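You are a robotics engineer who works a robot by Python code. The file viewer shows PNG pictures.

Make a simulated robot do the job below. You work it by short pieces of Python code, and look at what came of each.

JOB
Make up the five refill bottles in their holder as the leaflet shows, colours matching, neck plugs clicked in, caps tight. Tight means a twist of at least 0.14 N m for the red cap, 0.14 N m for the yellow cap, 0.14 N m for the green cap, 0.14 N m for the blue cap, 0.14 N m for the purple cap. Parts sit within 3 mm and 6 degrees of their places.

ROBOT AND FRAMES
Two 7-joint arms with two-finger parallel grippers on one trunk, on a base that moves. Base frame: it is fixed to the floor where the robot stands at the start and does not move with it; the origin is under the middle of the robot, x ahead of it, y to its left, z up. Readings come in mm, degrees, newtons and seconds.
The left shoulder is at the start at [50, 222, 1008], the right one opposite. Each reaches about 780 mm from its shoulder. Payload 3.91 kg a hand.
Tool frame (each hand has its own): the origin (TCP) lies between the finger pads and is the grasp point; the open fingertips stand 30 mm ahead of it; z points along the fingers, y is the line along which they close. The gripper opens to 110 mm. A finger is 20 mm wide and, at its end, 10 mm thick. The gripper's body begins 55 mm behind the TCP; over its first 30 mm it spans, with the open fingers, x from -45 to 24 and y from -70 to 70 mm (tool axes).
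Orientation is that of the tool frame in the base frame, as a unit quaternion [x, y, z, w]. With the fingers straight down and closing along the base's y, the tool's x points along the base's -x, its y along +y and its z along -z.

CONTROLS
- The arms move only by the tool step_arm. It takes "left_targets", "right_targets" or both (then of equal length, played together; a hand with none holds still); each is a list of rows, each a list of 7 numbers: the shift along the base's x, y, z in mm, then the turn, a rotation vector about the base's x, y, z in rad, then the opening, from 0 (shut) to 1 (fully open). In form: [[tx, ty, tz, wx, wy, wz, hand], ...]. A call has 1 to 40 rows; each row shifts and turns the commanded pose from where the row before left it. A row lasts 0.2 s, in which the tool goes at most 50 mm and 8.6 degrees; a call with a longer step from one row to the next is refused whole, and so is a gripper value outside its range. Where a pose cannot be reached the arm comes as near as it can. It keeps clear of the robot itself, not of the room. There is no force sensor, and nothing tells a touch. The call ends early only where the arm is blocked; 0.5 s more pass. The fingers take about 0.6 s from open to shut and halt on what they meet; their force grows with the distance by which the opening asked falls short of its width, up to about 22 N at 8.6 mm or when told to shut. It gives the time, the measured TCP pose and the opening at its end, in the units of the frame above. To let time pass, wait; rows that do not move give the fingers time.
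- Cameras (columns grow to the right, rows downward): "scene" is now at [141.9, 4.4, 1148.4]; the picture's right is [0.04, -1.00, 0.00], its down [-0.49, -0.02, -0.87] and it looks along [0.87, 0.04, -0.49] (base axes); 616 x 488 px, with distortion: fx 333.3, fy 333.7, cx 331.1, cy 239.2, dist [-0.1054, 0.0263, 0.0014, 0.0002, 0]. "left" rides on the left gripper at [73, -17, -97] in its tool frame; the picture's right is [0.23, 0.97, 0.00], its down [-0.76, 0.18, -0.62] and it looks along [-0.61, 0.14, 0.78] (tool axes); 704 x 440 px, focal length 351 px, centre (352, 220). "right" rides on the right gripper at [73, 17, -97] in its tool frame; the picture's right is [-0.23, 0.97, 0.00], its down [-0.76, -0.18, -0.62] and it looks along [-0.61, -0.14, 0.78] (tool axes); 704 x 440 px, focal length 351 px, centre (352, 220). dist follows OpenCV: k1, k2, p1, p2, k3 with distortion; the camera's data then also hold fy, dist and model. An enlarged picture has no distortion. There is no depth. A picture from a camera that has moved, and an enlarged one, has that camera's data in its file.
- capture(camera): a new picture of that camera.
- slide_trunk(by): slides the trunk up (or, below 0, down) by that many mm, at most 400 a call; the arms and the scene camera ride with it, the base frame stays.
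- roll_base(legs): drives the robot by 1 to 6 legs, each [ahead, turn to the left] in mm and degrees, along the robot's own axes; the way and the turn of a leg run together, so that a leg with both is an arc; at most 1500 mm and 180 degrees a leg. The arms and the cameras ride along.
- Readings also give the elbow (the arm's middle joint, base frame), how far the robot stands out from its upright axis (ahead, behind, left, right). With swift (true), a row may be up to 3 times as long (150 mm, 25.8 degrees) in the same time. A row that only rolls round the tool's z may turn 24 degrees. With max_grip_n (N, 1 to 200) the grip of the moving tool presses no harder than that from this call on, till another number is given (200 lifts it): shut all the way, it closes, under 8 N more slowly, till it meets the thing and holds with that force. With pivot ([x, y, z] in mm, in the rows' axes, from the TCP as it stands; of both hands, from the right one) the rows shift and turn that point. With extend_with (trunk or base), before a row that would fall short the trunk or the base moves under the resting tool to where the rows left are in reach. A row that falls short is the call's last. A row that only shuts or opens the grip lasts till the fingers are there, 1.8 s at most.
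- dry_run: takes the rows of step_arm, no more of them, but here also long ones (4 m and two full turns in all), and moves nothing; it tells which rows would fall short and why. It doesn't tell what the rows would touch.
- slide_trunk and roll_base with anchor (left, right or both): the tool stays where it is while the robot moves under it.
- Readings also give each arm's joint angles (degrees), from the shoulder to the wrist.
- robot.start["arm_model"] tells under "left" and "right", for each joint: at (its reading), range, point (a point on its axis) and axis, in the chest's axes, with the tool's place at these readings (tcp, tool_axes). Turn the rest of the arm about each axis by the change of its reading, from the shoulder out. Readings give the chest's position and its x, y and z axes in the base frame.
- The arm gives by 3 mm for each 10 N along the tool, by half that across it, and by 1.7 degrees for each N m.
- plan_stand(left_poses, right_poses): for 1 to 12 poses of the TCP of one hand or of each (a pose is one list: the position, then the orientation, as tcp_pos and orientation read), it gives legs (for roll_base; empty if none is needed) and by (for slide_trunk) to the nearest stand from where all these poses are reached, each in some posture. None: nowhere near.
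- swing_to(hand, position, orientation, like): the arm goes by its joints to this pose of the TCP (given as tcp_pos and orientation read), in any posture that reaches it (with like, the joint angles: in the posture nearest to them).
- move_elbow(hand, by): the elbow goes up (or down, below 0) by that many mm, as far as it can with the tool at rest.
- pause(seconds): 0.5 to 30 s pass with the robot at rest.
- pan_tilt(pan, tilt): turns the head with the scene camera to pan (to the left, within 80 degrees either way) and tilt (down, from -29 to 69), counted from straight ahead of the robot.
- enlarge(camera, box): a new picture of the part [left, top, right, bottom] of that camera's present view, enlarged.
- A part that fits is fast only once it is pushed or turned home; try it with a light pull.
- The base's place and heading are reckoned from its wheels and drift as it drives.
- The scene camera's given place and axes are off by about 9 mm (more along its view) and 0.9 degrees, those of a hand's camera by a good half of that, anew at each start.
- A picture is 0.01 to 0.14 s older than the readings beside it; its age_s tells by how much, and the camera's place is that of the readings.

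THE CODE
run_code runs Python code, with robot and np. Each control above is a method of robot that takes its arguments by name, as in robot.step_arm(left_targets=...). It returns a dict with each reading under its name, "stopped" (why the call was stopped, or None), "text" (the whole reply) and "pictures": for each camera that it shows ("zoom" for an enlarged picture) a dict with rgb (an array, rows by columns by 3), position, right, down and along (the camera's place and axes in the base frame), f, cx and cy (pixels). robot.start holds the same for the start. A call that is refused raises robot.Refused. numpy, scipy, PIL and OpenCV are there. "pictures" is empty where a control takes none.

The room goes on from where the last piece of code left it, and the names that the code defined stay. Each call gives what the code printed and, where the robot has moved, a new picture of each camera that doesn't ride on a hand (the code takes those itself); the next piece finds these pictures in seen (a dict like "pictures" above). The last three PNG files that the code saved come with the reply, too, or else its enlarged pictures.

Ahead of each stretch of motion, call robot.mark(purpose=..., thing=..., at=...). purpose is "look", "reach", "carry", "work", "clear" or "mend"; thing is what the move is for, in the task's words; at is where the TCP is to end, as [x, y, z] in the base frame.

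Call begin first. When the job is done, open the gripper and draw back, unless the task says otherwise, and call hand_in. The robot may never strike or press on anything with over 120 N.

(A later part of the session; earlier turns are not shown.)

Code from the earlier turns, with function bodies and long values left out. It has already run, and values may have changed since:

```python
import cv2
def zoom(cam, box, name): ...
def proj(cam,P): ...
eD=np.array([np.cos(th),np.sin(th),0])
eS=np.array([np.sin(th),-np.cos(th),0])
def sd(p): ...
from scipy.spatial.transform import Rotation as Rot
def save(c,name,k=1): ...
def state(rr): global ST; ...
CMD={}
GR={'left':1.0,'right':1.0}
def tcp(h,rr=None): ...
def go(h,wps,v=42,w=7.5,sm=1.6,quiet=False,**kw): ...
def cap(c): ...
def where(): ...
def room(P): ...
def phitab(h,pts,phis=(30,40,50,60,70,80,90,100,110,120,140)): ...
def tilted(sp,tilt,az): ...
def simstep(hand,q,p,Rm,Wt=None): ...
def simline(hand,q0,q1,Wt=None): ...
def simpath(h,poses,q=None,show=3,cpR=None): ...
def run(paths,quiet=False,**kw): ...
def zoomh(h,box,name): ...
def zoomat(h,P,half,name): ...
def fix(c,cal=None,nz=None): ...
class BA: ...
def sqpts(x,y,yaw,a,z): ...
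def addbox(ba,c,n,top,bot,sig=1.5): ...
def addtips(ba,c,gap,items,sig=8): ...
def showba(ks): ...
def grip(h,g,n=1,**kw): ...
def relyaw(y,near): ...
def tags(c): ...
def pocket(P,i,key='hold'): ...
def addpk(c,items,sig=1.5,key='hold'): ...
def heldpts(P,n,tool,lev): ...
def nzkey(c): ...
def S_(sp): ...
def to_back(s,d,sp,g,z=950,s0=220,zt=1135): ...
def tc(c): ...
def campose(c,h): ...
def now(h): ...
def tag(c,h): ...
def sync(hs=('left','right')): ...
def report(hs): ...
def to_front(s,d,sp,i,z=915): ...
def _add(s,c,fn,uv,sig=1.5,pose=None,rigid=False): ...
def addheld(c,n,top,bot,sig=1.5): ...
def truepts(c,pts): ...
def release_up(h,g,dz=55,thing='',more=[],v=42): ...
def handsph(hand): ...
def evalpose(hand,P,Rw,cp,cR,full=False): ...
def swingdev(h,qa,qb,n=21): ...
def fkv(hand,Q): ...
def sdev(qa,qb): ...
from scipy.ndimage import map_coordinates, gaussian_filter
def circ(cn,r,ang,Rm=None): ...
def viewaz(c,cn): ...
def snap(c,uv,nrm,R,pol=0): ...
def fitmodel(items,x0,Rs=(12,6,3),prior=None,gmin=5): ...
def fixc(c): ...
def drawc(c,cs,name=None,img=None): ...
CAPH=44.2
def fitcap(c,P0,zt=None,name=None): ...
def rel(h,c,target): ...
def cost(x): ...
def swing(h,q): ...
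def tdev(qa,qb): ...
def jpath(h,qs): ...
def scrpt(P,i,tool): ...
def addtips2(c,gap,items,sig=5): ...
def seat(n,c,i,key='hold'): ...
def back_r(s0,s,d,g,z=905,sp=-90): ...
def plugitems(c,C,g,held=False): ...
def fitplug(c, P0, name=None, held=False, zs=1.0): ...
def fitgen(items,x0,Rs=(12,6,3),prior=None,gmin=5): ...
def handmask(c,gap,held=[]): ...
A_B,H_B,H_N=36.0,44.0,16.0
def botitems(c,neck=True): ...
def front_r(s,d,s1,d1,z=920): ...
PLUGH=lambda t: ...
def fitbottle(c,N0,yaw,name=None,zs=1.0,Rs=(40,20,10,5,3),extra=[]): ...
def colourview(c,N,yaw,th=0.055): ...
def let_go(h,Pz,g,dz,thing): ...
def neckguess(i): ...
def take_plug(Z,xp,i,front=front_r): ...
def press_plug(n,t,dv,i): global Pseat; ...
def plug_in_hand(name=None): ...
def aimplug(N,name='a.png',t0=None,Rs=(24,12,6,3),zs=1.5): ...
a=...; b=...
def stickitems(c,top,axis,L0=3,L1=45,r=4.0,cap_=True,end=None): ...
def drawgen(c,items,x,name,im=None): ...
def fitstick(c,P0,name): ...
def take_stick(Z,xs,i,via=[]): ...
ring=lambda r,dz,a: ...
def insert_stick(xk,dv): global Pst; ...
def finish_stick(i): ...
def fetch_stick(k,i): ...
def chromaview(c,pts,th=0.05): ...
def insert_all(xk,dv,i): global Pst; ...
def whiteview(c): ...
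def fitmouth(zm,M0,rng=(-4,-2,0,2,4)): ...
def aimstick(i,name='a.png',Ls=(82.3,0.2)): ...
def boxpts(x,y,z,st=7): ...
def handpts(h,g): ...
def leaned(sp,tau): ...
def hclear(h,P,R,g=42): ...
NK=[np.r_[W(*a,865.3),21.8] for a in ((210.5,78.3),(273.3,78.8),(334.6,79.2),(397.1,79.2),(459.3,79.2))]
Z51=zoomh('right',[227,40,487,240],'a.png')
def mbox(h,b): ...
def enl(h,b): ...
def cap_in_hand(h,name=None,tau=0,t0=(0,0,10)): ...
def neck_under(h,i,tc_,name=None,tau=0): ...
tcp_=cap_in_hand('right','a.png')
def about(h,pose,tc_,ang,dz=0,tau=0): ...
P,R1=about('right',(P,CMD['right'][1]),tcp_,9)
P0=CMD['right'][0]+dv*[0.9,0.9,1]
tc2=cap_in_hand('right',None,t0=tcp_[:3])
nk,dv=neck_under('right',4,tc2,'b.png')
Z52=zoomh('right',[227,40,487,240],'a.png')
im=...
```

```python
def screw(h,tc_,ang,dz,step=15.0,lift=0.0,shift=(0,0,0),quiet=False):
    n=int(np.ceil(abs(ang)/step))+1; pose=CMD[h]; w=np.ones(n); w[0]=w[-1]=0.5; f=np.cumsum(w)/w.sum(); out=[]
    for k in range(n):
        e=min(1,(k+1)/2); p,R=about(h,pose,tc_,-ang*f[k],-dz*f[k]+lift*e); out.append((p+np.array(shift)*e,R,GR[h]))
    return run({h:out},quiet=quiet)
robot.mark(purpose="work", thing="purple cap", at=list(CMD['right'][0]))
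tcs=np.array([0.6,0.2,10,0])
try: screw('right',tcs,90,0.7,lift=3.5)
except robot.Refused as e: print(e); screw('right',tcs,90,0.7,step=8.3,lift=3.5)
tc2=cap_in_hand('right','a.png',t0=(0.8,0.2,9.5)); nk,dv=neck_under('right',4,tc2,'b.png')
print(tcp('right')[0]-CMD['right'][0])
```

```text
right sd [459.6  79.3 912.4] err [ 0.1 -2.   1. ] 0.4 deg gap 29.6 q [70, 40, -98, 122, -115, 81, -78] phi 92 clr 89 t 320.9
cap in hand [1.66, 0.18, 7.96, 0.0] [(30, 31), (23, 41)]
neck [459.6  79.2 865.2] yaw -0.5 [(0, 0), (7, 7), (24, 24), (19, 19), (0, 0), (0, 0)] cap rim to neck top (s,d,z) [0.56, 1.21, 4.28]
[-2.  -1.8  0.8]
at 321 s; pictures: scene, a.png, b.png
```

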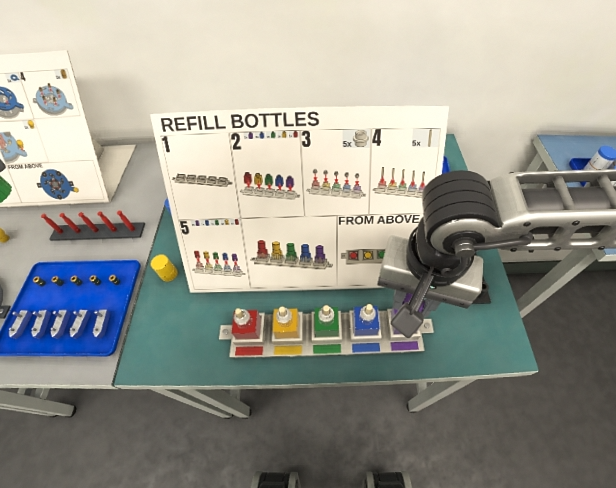

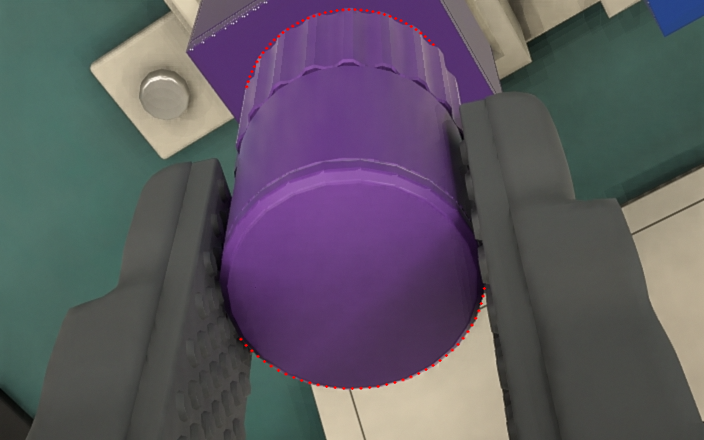

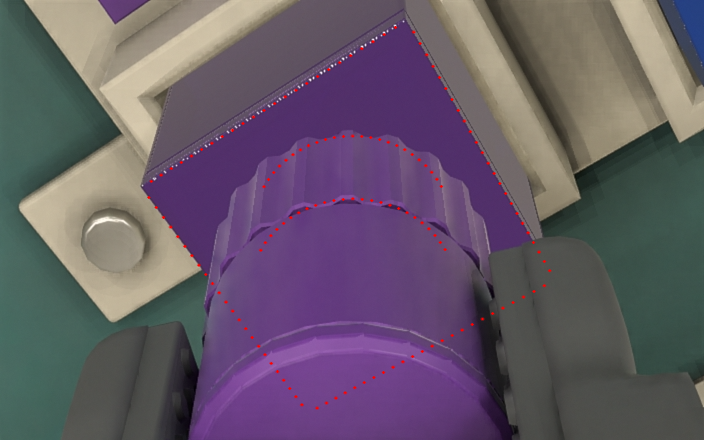

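```python
def knurl(h,tc_):
    """brightness along the ribbed band, by angle about the cap's axis in the tool frame"""
    c0=tag(cap(h),h); p,R=c0['tool']; uv=proj(fixc(c0),p+R.apply(np.array(tc_[:3])+[13,0,34]))[0]
    z=enl(h,[uv[0]-64,uv[1]-40,uv[0]+64,uv[1]+40]); p,R=z['tool']; an=np.arange(-70,60,0.5)-(13 if h=='left' else -13)*0
    rows=[]
    for dz in np.arange(20,46,0.4):
        uv=proj(fixc(z),p+R.apply(circ(np.array(tc_[:3])+[0,0,dz],15.5,an))); rows.append(np.stack([map_coordinates(z['rgb'][...,k].astype(float),[uv[:,1],uv[:,0]],order=1) for k in range(3)],-1))
    return np.array(rows)
def showk(Ks,name):
    im=np.vstack([np.vstack([np.clip(K/np.percentile(K,97)*230,0,255),np.full((3,K.shape[1],3),255)]) for K in Ks]).astype(np.uint8); save(im,name,2.5)
K0=knurl('right',tc2)
robot.mark(purpose="work", thing="purple cap", at=list(CMD['right'][0]))
screw('right',np.array([1.0,0.2,9]),225,2.2)
tc3=cap_in_hand('right',None,t0=tc2[:3]); nk,dv=neck_under('right',4,tc3,'b.png'); K1=knurl('right',tc2); showk([K0,K1],'a.png')
print(tcp('right')[0]-CMD['right'][0])
```

```text
right sd [457.5  77.6 909.8] err [-0.6 -1.6  0.6] 0.4 deg gap 29.6 q [40, 36, -66, 122, -128, 102, 135] phi 120 clr 90 t 324.4
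cap in hand [1.0, 0.02, 8.42, -0.01] [(26, 32), (27, 39)]
neck [458.   77.8 864.2] yaw -0.1 [(20, 20), (24, 24), (8, 8), (0, 0), (0, 0), (0, 0)] cap rim to neck top (s,d,z) [-0.7, -0.34, 6.33]
[-0.7 -1.4  1.9]
at 324 s; pictures: scene, b.png, a.png
```

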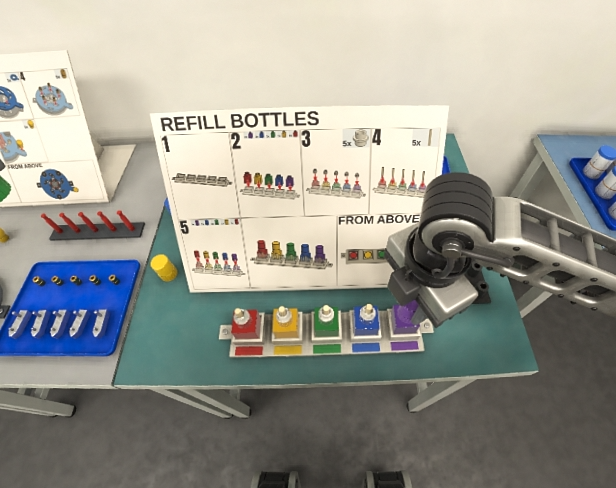

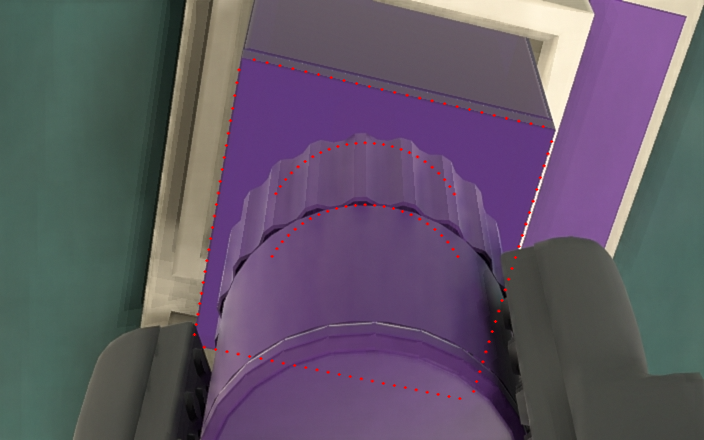

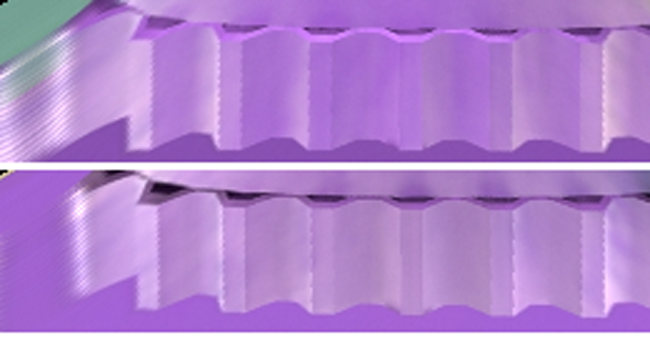

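```python
import inspect
report()
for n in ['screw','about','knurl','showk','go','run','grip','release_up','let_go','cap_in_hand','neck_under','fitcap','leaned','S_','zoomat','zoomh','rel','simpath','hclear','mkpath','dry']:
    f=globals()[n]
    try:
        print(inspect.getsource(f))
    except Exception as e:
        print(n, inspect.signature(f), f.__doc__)
print(tc2,tc3)
```

```text
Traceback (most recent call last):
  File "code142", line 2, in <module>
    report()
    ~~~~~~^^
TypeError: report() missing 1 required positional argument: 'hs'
at 324 s; pictures: none, as the robot has not moved
```

```python
report(['left','right'])
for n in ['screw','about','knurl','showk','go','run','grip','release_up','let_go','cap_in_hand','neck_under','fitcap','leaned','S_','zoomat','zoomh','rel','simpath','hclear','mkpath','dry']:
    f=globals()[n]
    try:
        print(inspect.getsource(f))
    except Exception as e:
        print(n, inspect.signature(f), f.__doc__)
print(tc2,tc3)
```

```text
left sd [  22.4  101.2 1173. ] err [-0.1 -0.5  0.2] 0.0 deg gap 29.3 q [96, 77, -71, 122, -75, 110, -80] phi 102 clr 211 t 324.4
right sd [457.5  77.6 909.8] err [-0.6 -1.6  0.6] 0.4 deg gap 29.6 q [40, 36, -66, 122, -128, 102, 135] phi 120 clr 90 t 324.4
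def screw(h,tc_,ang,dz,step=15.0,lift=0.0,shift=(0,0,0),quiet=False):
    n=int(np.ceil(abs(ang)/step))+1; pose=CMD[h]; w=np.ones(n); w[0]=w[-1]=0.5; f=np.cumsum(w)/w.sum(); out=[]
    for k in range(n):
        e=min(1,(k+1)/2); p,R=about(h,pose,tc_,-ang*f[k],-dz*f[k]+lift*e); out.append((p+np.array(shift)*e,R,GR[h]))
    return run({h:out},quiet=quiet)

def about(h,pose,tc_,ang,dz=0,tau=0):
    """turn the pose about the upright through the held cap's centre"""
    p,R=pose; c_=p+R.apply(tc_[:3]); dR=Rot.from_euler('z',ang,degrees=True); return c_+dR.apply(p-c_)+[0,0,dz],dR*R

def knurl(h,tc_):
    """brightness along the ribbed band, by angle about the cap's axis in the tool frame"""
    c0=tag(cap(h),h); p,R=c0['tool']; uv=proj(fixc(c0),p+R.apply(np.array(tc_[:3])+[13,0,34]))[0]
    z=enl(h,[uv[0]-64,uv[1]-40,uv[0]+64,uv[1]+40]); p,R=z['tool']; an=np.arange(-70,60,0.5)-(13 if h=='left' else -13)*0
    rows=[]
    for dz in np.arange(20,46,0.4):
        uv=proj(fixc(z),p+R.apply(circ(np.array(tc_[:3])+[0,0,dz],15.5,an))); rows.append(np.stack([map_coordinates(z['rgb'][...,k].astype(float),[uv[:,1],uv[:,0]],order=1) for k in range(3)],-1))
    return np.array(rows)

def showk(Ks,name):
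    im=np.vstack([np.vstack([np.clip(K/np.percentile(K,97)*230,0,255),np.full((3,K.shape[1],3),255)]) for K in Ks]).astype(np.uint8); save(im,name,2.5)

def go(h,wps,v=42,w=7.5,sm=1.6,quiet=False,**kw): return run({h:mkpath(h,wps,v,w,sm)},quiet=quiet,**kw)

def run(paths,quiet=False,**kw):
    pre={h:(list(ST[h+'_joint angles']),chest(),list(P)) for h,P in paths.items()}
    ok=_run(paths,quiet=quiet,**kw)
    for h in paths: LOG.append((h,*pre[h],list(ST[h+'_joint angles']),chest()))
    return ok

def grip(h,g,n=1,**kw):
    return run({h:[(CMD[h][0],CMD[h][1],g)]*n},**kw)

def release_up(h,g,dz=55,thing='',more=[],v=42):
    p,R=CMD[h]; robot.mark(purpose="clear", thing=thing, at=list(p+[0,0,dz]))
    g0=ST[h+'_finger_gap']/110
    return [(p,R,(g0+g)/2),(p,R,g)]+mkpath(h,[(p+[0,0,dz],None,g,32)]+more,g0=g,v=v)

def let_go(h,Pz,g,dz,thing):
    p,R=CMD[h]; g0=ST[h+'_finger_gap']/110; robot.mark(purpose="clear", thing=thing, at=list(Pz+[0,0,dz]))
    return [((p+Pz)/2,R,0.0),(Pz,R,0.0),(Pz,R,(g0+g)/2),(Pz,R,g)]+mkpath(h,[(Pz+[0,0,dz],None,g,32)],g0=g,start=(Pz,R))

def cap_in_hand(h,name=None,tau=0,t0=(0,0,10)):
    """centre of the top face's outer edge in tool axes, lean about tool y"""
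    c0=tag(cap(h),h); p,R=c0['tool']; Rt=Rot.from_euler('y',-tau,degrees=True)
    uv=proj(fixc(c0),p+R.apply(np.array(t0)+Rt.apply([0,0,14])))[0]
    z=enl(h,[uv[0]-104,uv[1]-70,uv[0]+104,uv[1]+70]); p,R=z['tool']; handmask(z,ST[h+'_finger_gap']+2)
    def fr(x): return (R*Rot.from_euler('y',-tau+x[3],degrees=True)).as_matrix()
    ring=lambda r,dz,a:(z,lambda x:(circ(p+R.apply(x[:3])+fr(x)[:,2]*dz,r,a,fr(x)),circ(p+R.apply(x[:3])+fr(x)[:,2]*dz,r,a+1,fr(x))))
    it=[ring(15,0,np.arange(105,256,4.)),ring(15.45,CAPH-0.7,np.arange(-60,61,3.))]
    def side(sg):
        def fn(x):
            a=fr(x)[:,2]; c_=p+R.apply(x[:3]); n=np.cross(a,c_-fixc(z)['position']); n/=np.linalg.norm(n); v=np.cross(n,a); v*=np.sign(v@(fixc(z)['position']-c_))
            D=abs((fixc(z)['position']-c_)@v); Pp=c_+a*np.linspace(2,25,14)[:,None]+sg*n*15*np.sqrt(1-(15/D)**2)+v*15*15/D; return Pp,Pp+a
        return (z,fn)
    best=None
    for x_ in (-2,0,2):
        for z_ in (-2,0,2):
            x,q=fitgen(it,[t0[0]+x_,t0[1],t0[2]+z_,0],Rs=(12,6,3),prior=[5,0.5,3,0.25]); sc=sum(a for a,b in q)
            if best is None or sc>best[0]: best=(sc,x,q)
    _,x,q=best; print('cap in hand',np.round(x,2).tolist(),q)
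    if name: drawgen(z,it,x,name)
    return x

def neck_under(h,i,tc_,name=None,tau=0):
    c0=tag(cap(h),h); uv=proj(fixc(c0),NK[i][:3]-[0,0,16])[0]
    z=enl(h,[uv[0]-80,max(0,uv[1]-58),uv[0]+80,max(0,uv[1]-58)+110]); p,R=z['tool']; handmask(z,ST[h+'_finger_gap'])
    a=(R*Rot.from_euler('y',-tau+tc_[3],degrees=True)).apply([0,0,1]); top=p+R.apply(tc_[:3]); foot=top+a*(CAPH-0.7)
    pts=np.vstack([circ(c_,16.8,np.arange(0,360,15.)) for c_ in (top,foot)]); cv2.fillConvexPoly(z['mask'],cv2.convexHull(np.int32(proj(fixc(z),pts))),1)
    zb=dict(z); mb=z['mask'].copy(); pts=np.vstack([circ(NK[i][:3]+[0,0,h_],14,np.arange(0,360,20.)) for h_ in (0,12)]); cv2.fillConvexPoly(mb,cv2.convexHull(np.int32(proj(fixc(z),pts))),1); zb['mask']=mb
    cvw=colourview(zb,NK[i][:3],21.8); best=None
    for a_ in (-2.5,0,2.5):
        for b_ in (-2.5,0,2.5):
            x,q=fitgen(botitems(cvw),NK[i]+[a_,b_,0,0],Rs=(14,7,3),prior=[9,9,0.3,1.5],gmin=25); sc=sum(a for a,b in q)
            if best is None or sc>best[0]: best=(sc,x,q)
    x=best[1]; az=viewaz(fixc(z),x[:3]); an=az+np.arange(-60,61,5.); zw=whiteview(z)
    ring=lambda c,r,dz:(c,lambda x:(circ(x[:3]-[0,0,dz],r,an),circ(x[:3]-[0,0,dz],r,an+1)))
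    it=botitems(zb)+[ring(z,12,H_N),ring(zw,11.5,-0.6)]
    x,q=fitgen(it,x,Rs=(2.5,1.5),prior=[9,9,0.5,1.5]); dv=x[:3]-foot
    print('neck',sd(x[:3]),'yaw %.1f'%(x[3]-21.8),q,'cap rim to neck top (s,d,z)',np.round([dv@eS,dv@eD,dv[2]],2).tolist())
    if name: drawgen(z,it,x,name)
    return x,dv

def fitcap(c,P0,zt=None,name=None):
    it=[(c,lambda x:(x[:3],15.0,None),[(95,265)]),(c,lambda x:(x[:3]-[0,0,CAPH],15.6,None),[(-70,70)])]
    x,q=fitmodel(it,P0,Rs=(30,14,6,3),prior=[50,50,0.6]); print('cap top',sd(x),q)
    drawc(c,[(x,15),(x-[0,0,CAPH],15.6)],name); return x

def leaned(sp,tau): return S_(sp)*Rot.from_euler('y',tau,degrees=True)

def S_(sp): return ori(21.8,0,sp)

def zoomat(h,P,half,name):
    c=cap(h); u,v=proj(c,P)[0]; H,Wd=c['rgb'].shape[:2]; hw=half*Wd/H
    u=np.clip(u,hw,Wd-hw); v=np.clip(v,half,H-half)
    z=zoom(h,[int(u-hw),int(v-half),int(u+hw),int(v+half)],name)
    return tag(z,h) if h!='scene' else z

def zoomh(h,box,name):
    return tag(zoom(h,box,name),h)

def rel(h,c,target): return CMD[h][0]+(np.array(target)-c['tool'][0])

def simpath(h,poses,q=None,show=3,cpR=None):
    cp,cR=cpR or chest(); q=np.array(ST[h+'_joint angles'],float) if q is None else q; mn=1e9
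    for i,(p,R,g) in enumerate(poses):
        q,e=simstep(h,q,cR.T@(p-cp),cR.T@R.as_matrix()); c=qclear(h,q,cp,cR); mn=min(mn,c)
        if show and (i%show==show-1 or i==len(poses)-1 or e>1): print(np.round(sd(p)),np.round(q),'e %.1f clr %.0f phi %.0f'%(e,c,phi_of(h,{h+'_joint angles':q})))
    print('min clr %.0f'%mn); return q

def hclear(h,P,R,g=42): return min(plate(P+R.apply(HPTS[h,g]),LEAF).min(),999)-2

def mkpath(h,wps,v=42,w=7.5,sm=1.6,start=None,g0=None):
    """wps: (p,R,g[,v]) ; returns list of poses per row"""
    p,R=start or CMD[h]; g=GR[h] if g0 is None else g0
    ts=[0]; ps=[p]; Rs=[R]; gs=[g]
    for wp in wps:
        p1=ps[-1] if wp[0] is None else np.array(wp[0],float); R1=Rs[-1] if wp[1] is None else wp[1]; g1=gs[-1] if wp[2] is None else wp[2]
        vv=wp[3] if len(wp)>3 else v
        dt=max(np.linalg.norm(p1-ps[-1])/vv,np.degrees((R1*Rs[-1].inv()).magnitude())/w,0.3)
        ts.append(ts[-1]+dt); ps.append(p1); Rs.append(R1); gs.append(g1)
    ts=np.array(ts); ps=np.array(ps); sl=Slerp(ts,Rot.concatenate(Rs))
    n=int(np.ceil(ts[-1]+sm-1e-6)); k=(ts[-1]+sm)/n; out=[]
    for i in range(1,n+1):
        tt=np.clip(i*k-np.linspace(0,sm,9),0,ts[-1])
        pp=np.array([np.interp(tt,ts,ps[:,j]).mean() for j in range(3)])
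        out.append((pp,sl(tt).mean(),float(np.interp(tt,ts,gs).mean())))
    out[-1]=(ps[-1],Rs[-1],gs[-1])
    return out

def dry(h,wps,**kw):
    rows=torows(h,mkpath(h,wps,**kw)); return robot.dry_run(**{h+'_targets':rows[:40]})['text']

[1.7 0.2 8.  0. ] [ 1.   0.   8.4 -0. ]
at 324 s; pictures: none, as the robot has not moved
```

```python
h='right'
Ka=knurl(h,tc2)
robot.mark(purpose="work", thing="purple cap", at=list(CMD[h][0]-[0,0,0.3]))
screw(h,tc3,28,0.3)
Kb=knurl(h,tc2); showk([K0,Ka,Kb],'k.png')
tc3=cap_in_hand(h,'cih.png',t0=tc3[:3]); x,dv=neck_under(h,4,tc3,'nu.png'); print(H_N)
```

```text
right sd [457.6  78.3 911.1] err [-0.3 -1.7  2.2] 0.4 deg gap 29.6 q [36, 34, -60, 122, -131, 106, 160] phi 126 clr 90 t 325.3
cap in hand [0.86, 0.22, 8.92, 0.03] [(30, 32), (22, 41)]
neck [458.7  78.3 866.7] yaw -0.1 [(10, 10), (24, 24), (14, 14), (0, 0), (0, 0), (0, 0)] cap rim to neck top (s,d,z) [-0.13, -0.01, 8.01]
16.0
at 325 s; pictures: scene, k.png, cih.png, nu.png
```

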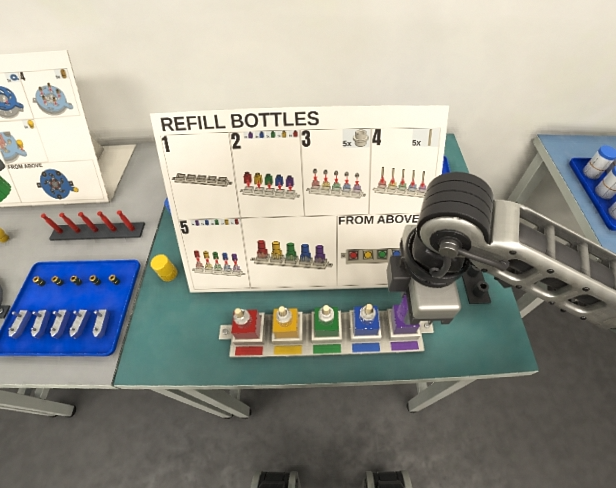

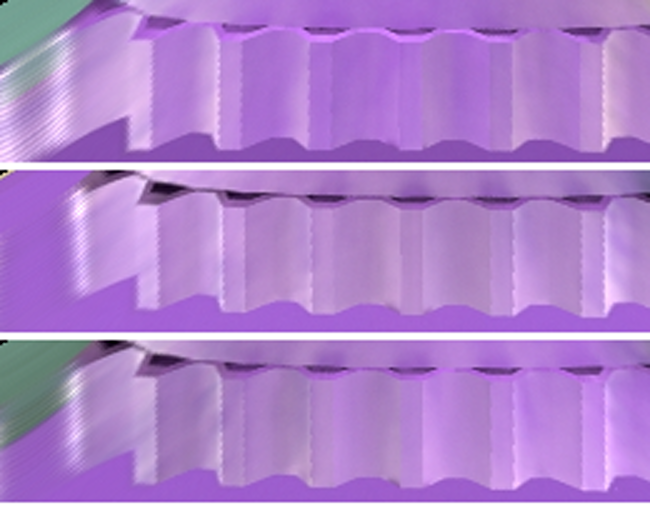

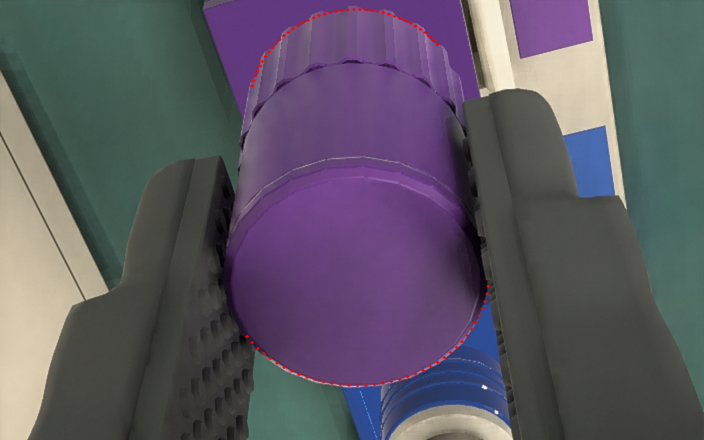

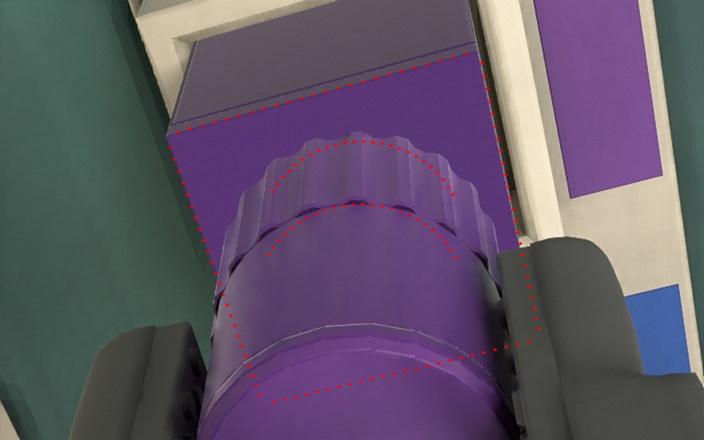

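```python
z=zoom('scene',[248,225,340,285],'leaf_final.png')
z=zoom('scene',[360,275,450,350],'purple_now.png')
```

```text
at 325 s; pictures: leaf_final.png, purple_now.png
```

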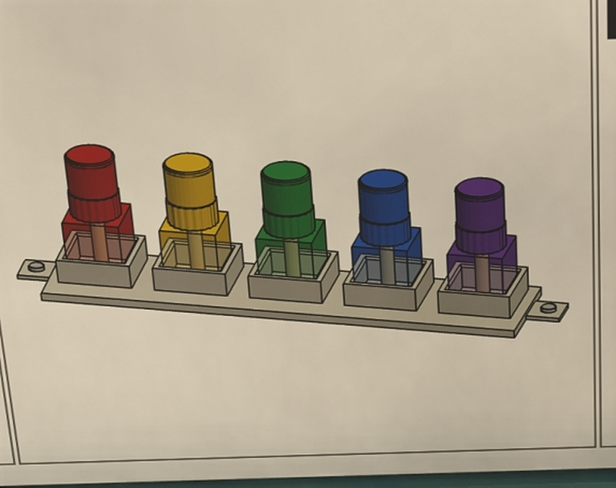

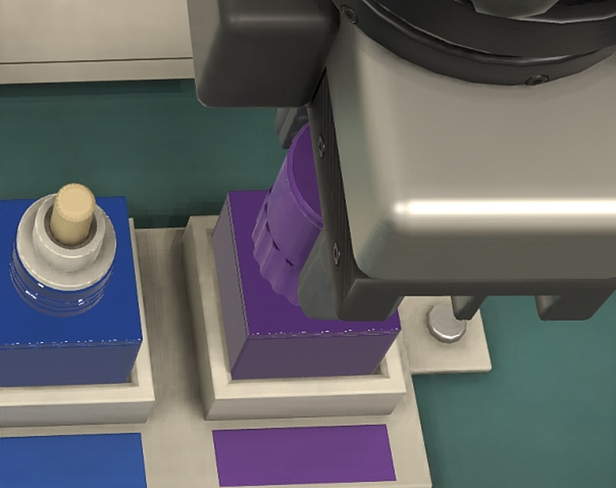

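```python
def unwind(h,ang,g=0.42,dz=0.0,step=21.0,shift=(0,0,0)):
    p,R=CMD[h]; g0=ST[h+'_finger_gap']/110; n=int(np.ceil(abs(ang)/step))+1; w=np.ones(n); w[0]=w[-1]=0.5; f=np.cumsum(w)/w.sum()
    p1=p+np.array(shift,float)+[0,0,dz]
    return [(p1,R,g)]*2+[(p1,Rot.from_euler('z',ang*k,degrees=True)*R,g) for k in f]
P=unwind('right',320,dz=1.5)
simpath('right',P,show=4)
```

```text
[456.  79. 910.] [  41.   35.  -66.  121. -128.  102.  133.] e 0.0 clr 87 phi 121
[456.  79. 910.] [  52.   38.  -79.  121. -122.   93.   59.] e 0.0 clr 68 phi 109
[456.  79. 910.] [  63.   39.  -91.  121. -117.   86.  -17.] e 0.0 clr 86 phi 100
[456.  79. 910.] [  72.   38. -101.  121. -114.   79.  -94.] e 0.0 clr 87 phi 91
[456.  79. 910.] [  77.   37. -107.  121. -112.   75. -142.] e 0.0 clr 87 phi 86
min clr 68
at 325 s; pictures: none, as the robot has not moved
```

```python
robot.mark(purpose="reach", thing="purple cap", at=list(P[-1][0]))
run({'right':P})
tcp_=cap_in_hand('right','cih.png',t0=tc3[:3]); x,dv=neck_under('right',4,tcp_,'nu.png')
```

```text
right sd [457.2  77.9 908.6] err [-0.8 -1.5 -1.7] 0.4 deg gap 46.5 q [77, 38, -107, 121, -112, 75, -142] phi 86 clr 88 t 329.4
cap in hand [1.95, -0.62, 6.49, 0.02] [(36, 38), (19, 40)]
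neck [458.6  77.9 865.2] yaw 0.2 [(4, 4), (24, 24), (24, 24), (7, 7), (0, 0), (0, 0)] cap rim to neck top (s,d,z) [-0.36, 0.82, 6.63]
at 329 s; pictures: scene, cih.png, nu.png
```

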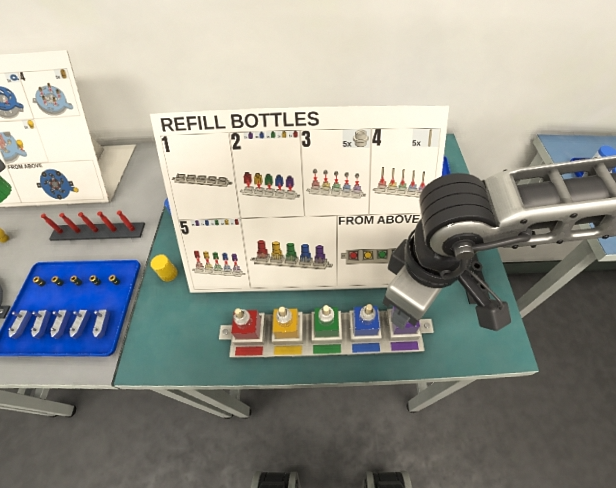

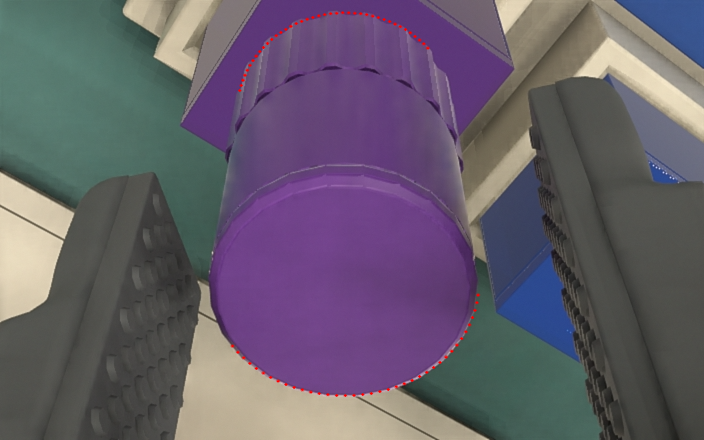

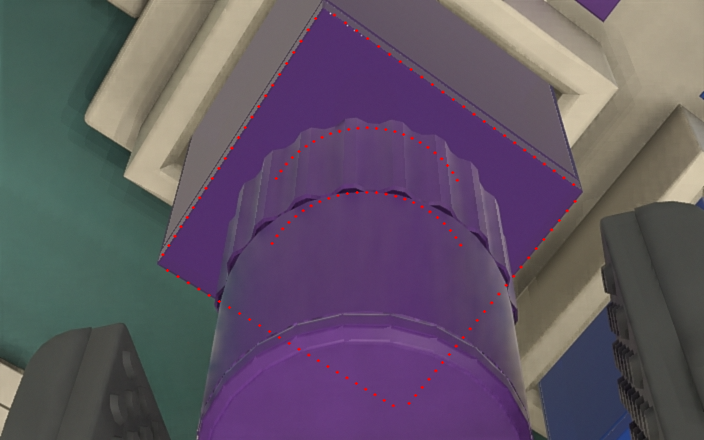

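```python
h='right'
p,R=CMD[h]; p1=p+R.apply([1.0,-0.5,0])+[0,0,1.0]
robot.mark(purpose="work", thing="purple cap", at=list(p1))
run({h:[(p1,R,0.0),(p1,R,0.0)]})
tc4=cap_in_hand(h,None,t0=(1,0,7.5)); Ks=[knurl(h,tc4)]
def ribphase(K):
    g=K.sum(-1); rows=g[int((30-20)/0.4):int((41-20)/0.4)].mean(0); return rows
screw(h,tc4,100,1.0); Ks.append(knurl(h,tc4))
showk(Ks,'k.png'); t=cap_in_hand(h,None,t0=tc4[:3]); x,dv=neck_under(h,4,t,'nu.png')
```

```text
right sd [456.6  77.7 909.3] err [-1.3  0.1 -2. ] 0.3 deg gap 29.1 q [77, 38, -107, 122, -112, 75, -142] phi 86 clr 90 t 330.3
cap in hand [1.87, 0.2, 7.56, 0.02] [(27, 31), (21, 39)]
right sd [459.8  78.2 910.2] err [-0.4  0.1 -0.2] 0.3 deg gap 29.0 q [67, 40, -95, 122, -116, 82, -46] phi 95 clr 89 t 332.3
cap in hand [1.55, 0.27, 7.82, -0.01] [(30, 30), (22, 41)]
neck [459.3  78.1 866. ] yaw -0.7 [(4, 4), (0, 0), (23, 24), (24, 24), (0, 0), (0, 0)] cap rim to neck top (s,d,z) [1.0, 0.46, 7.14]
at 332 s; pictures: scene, k.png, nu.png
```

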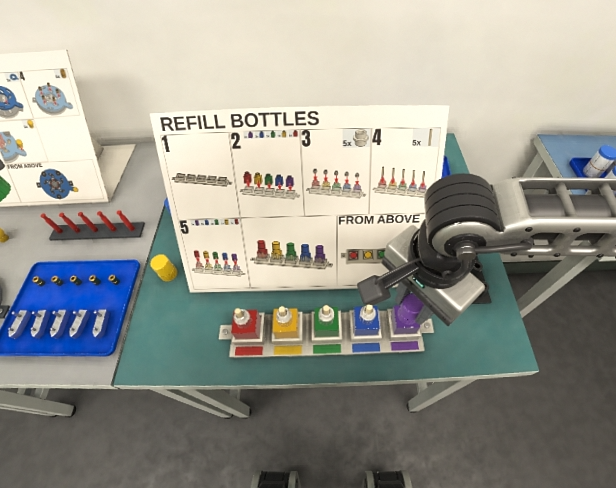

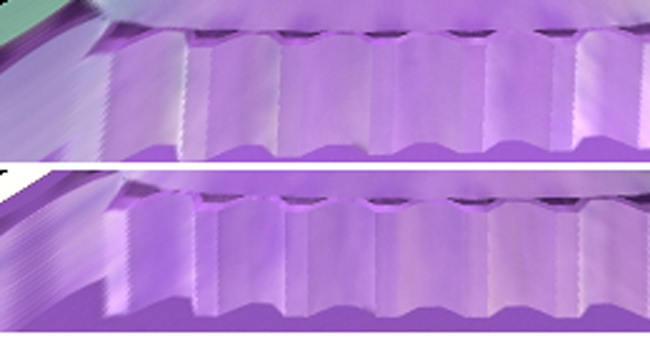

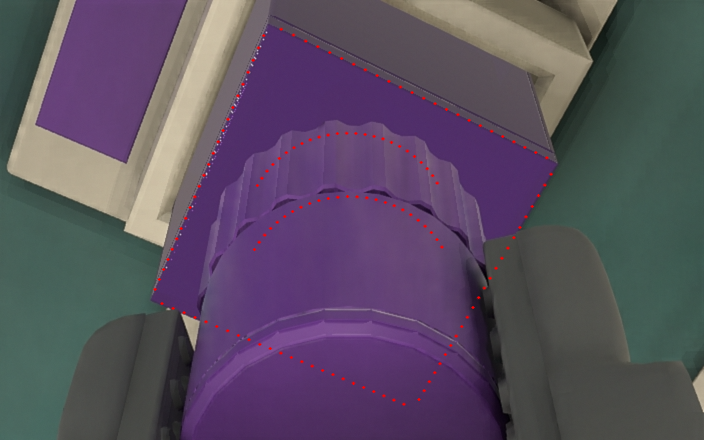

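```python
robot.mark(purpose="work", thing="purple cap", at=list(CMD[h][0]-[0,0,0.9]))
screw(h,tc4,100,0.9); Ks.append(knurl(h,tc4))
showk(Ks,'k.png'); t=cap_in_hand(h,None,t0=tc4[:3]); x,dv=neck_under(h,4,t,'nu.png')
```

```text
right sd [460.6  74.4 909.8] err [-0.8 -1.8  0.3] 0.3 deg gap 29.0 q [53, 40, -80, 123, -122, 92, 50] phi 107 clr 74 t 334.3
cap in hand [1.89, 0.21, 7.23, 0.01] [(29, 29), (23, 41)]
neck [460.   74.9 865.2] yaw -0.2 [(24, 24), (7, 7), (0, 0), (20, 20), (0, 0), (0, 0)] cap rim to neck top (s,d,z) [0.22, -1.53, 6.15]
at 334 s; pictures: scene, k.png, nu.png
```

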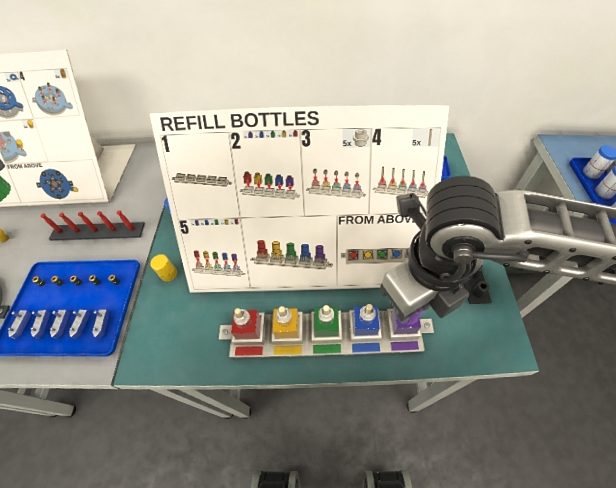

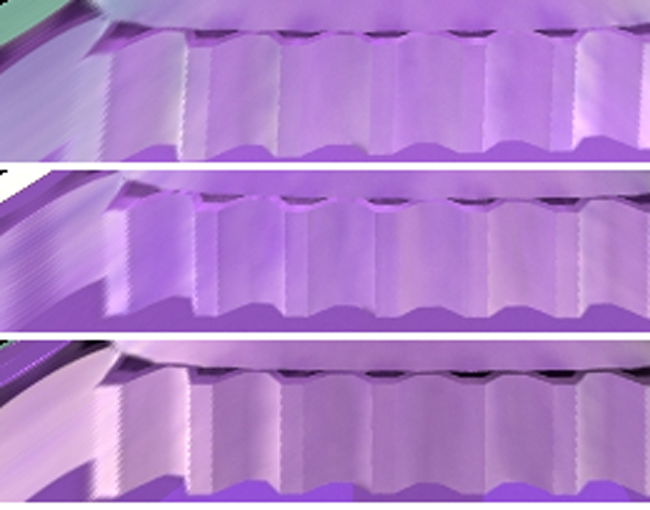

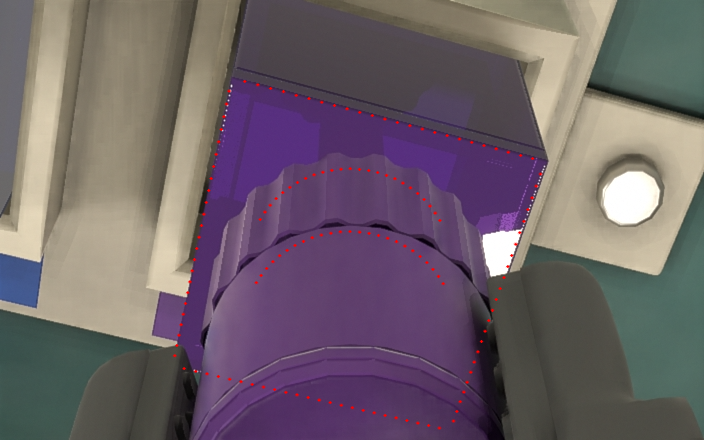

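```python
zp1=z
zp2=zoom('scene',[360,275,450,350],'purple_now2.png')
zq=zoom('scene',[345,290,435,345],None)
a=zp1['rgb'][120:420,150:450]; b=zp2['rgb'][120:420,150:450]
save(np.hstack([a,b]),'cmp.png',2)
print(zp1['position'],zp2['position'])
zh=zoomh('right',[250,0,530,175],'hand.png')
```

```text
Traceback (most recent call last):
  File "code150", line 3, in <module>
    zq=zoom('scene',[345,290,435,345],None)
  File "code2", line 5, in zoom
    Image.fromarray(z['rgb']).save(name)
    ~~~~~~~~~~~~~~~~~~~~~~~~~~~~~~^^^^^^
ValueError: unknown file extension:
at 334 s; pictures: purple_now2.png
```

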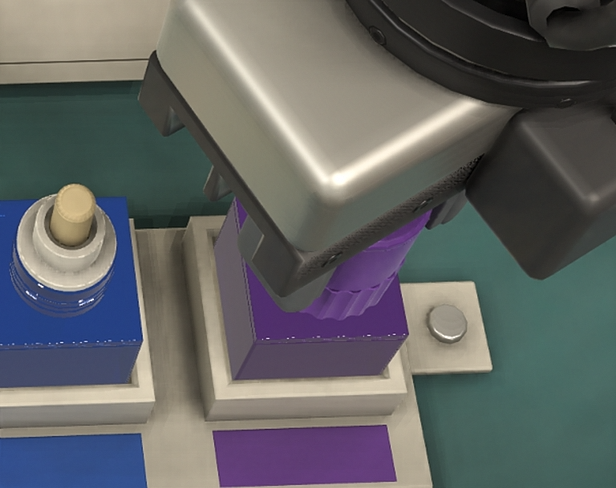

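```python
zs=zoom('scene',[385,300,430,336],'s.png')
zh=zoomh('right',[250,0,530,175],'hand.png')
```

```text
at 334 s; pictures: s.png, hand.png
```

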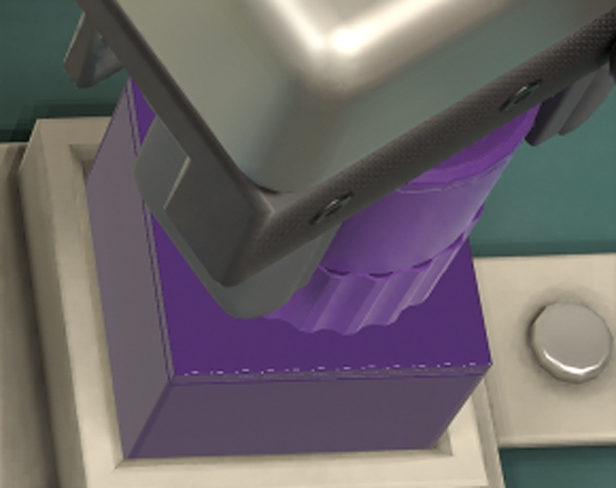

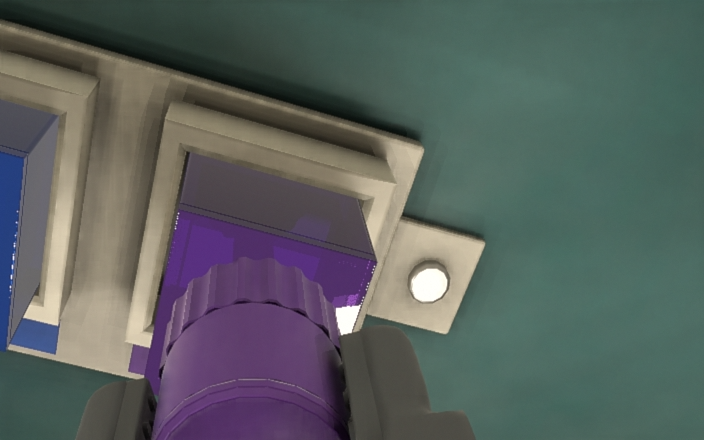

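```python
def ray(c,uv):
    d=np.array(c['along'])+np.array(c['right'])*(uv[0]-c['cx'])/c['f']+np.array(c['down'])*(uv[1]-c['cy'])/c['f']; return np.array(c['position']),d
def atz(c,uv,z):
    o,d=ray(c,uv); return o+d*(z-o[2])/d[2]
def gapfrom(c,A,B,rim):
    a,b=atz(c,A,849),atz(c,B,849); e=(b-a); L=np.linalg.norm(e); e/=L; n=np.array([-e[1],e[0],0]); n*=-np.sign(n@(np.array(c['position'])-a)); ctr=(a+b)/2+n*L/2
    print('edge %.1f'%L,'centre',sd(ctr))
    for off in (-1.5,0,1.5):
        cc=ctr+eD*off; r=[]
        for uv in rim:
            zs_=np.arange(845,866,0.05); rr=np.array([np.linalg.norm((atz(c,uv,z_)-cc)[:2]) for z_ in zs_]); k=np.where(rr[1:]>15.6)[0]; k=[j for j in k if rr[j]<=15.6]
            r.append(round(zs_[k[0]]-849,1) if k else None)
        print(' off',off,r)
gapfrom(zs,(173,376),(490,365),[(313,333),(350,334),(385,325)])
gapfrom(fixc(zh),(177,208),(376,260),[(243,257),(270,257),(216,264)])
```

```text
edge 36.4 centre [461.5  64.8 849. ]
 off -1.5 [np.float64(8.4), np.float64(8.8), np.float64(9.6)]
 off 0 [np.float64(4.6), np.float64(4.2), np.float64(3.6)]
 off 1.5 [np.float64(0.7), np.float64(-0.7), np.float64(-3.6)]
edge 36.3 centre [460.1  75.  849. ]
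 off -1.5 [np.float64(1.3), np.float64(0.4), np.float64(1.5)]
 off 0 [np.float64(5.3), np.float64(4.7), np.float64(5.2)]
 off 1.5 [np.float64(9.2), np.float64(9.0), np.float64(8.9)]
at 334 s; pictures: none, as the robot has not moved
```

```python
def capgap(h,i,tc_,name=None,g0=4.0,quiet=False):
    """gap from the cap's rim to the shoulder, cap taken as centred on the bottle"""
    c0=tag(cap(h),h); uv=proj(fixc(c0),NK[i][:3]-[0,0,16])[0]
    z=enl(h,[uv[0]-80,max(0,uv[1]-62),uv[0]+80,max(0,uv[1]-62)+110]); p,R=z['tool']; handmask(z,ST[h+'_finger_gap'])
    zr=dict(z); zr['mask']=z['mask'].copy()
    top=p+R.apply(tc_[:3]); foot=top-[0,0,CAPH-0.7]
    pts=np.vstack([circ(c_,17.0,np.arange(0,360,15.)) for c_ in (top,foot)]); cv2.fillConvexPoly(z['mask'],cv2.convexHull(np.int32(proj(fixc(z),pts))),1)
    N=np.r_[top[:2],NK[i][2],NK[i][3]]
    cvw=colourview(z,N[:3]+[0,0,0],21.8); best=None
    for a_ in (-2.5,0,2.5):
        for b_ in (-2.5,0,2.5):
            x,q=fitgen(botitems(cvw),N+[a_,b_,0,0],Rs=(14,7,3),prior=[9,9,0.3,1.5],gmin=25); sc=sum(a for a,b in q)
            if best is None or sc>best[0]: best=(sc,x,q)
    xb,q=fitgen(botitems(z),best[1],Rs=(2.5,1.5),prior=[9,9,0.5,1.5])
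    az=viewaz(fixc(z),xb[:3]); an=az+np.arange(-50,51,2.)
    it=[(zr,lambda y:(circ(xb[:3]-[0,0,H_N-y[0]],15.45,an),circ(xb[:3]-[0,0,H_N-y[0]],15.45,an+1)))]
    gi=(foot[2]-(xb[2]-H_N))+2.6*((foot-xb[:3])[:2]@np.array([np.cos(np.radians(az)),np.sin(np.radians(az))]))*-1
    y,q2=fitgen(it,[gi],Rs=(6,4,3))
    if not quiet: print('bottle',sd(xb[:3]),'yaw %.1f'%(xb[3]-21.8),[a for a,b in q],'gap %.1f (start %.1f)'%(y[0],gi),q2)
    if name: im=drawgen(z,botitems(z),xb,None); drawgen(z,it,y,name,im)
    return xb,y[0]
capgap(h,4,tc4,'g0.png')
robot.mark(purpose="work", thing="purple cap", at=list(CMD[h][0]-[0,0,1.0]))
tcs=np.array([0.6,0.1,8,0]); screw(h,tcs,110,1.0,shift=1.0*eD-0.5*eS); Ks.append(knurl(h,tc4))
showk(Ks,'k.png'); capgap(h,4,tc4,'g1.png')
```

```text
bottle [460.   73.7 861.7] yaw -0.1 [24, 4, 0, 21] gap 5.3 (start 6.8) [(20, 43)]
right sd [459.1  77.2 908.4] err [ 0.3 -1.1 -0.1] 0.4 deg gap 28.9 q [36, 35, -62, 122, -131, 104, 151] phi 124 clr 90 t 336.4
bottle [459.7  77.6 866.3] yaw 0.0 [11, 24, 11, 0] gap 4.1 (start 3.8) [(14, 51)]
at 336 s; pictures: scene, g0.png, k.png, g1.png
```

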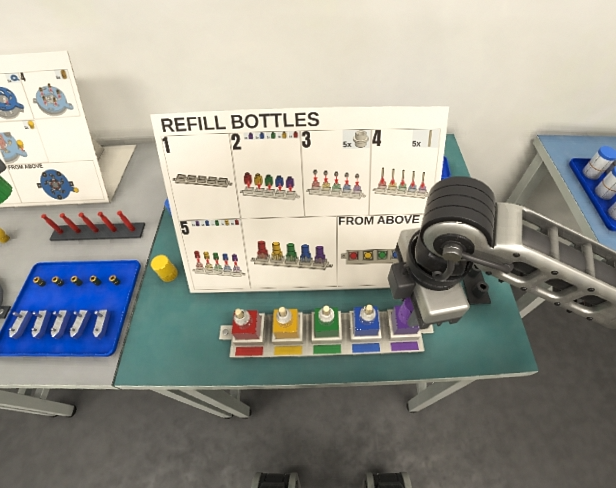

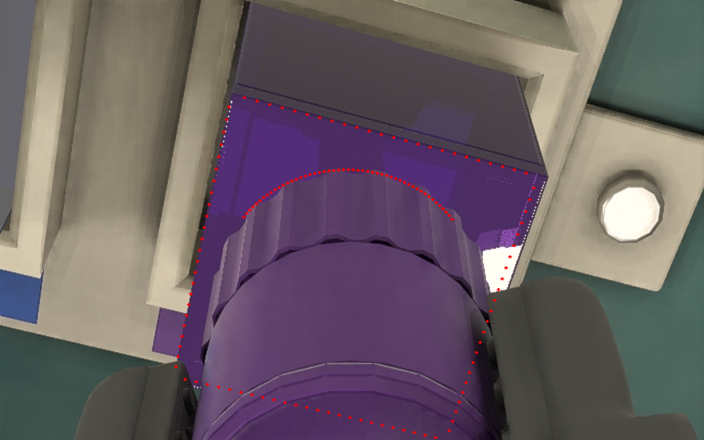

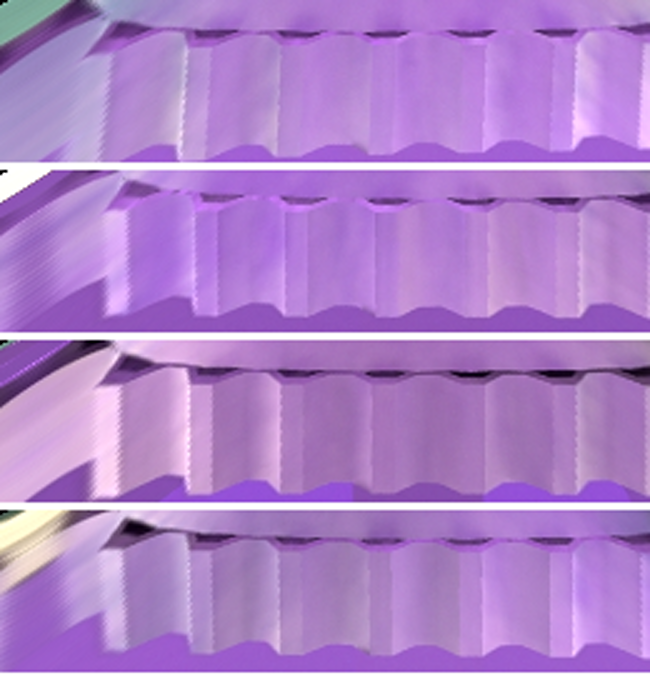

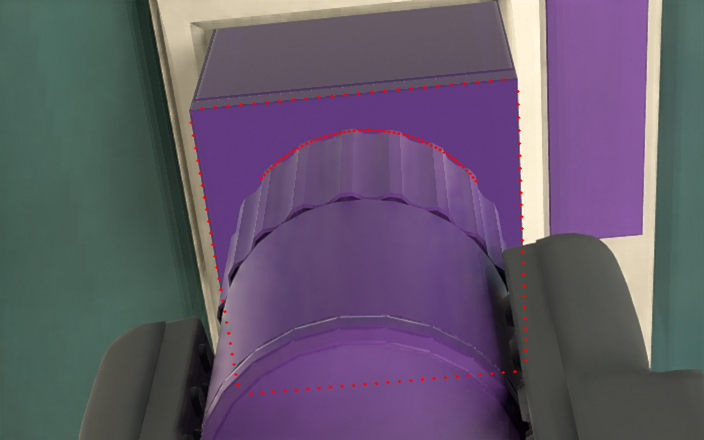

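```python
P=unwind('right',336,dz=0.5,step=22.5)
robot.mark(purpose="reach", thing="purple cap", at=list(P[-1][0]))
run({'right':P})
tcp_=cap_in_hand('right',None,t0=(0.6,0,8)); capgap('right',4,tcp_,'g0.png')
```

```text
right sd [457.7  77.4 908.5] err [-0.1  0.2 -0.5] 0.1 deg gap 46.1 q [80, 37, -110, 122, -111, 73, -167] phi 83 clr 89 t 340.8
cap in hand [0.81, -0.59, 8.42, 0.01] [(38, 38), (22, 41)]
bottle [457.4  78.4 864.6] yaw -0.3 [8, 24, 24, 3] gap 4.4 (start 4.3) [(12, 51)]
at 341 s; pictures: scene, g0.png
```

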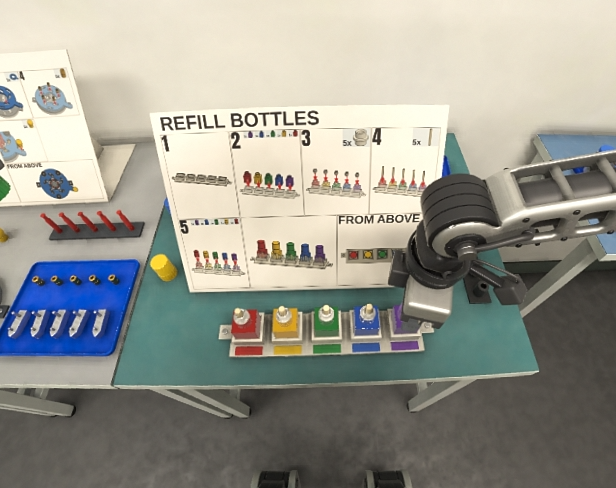

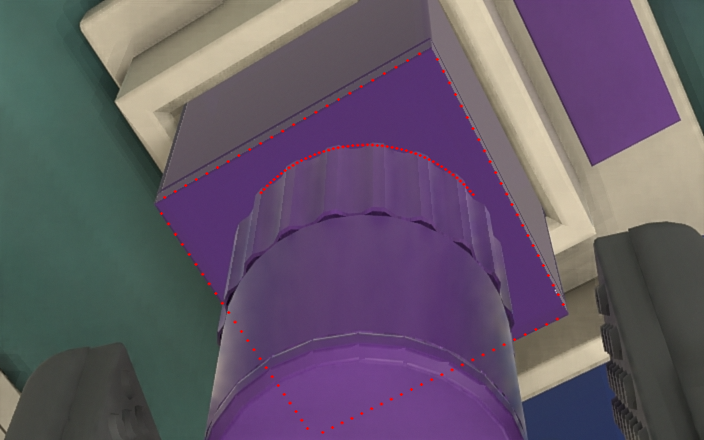

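```python
p,R=CMD[h]; p1=p+R.apply([0.3,-0.5,0])
robot.mark(purpose="work", thing="purple cap", at=list(p1-[0,0,1]))
run({h:[(p1,R,0.0)]})
Ks=[knurl(h,tc4)]; tcs=np.array([0.3,0.0,8,0])
screw(h,tcs,117,1.0); Ks.append(knurl(h,tc4))
showk(Ks,'k.png'); capgap(h,4,tcp_,'g1.png')
```

```text
right sd [457.6  77.3 908.5] err [-0.7  0.5 -0.5] 0.1 deg gap 29.3 q [80, 37, -110, 122, -111, 73, -167] phi 83 clr 89 t 341.3
right sd [459.1  77.9 907.4] err [ 0.  -0.2 -0.5] 0.2 deg gap 29.3 q [68, 40, -96, 122, -116, 82, -54] phi 94 clr 89 t 343.6
bottle [459.5  78.5 865.3] yaw -0.5 [0, 0, 24, 23] gap 3.3 (start 2.5) [(20, 48)]
at 344 s; pictures: scene, k.png, g1.png
```

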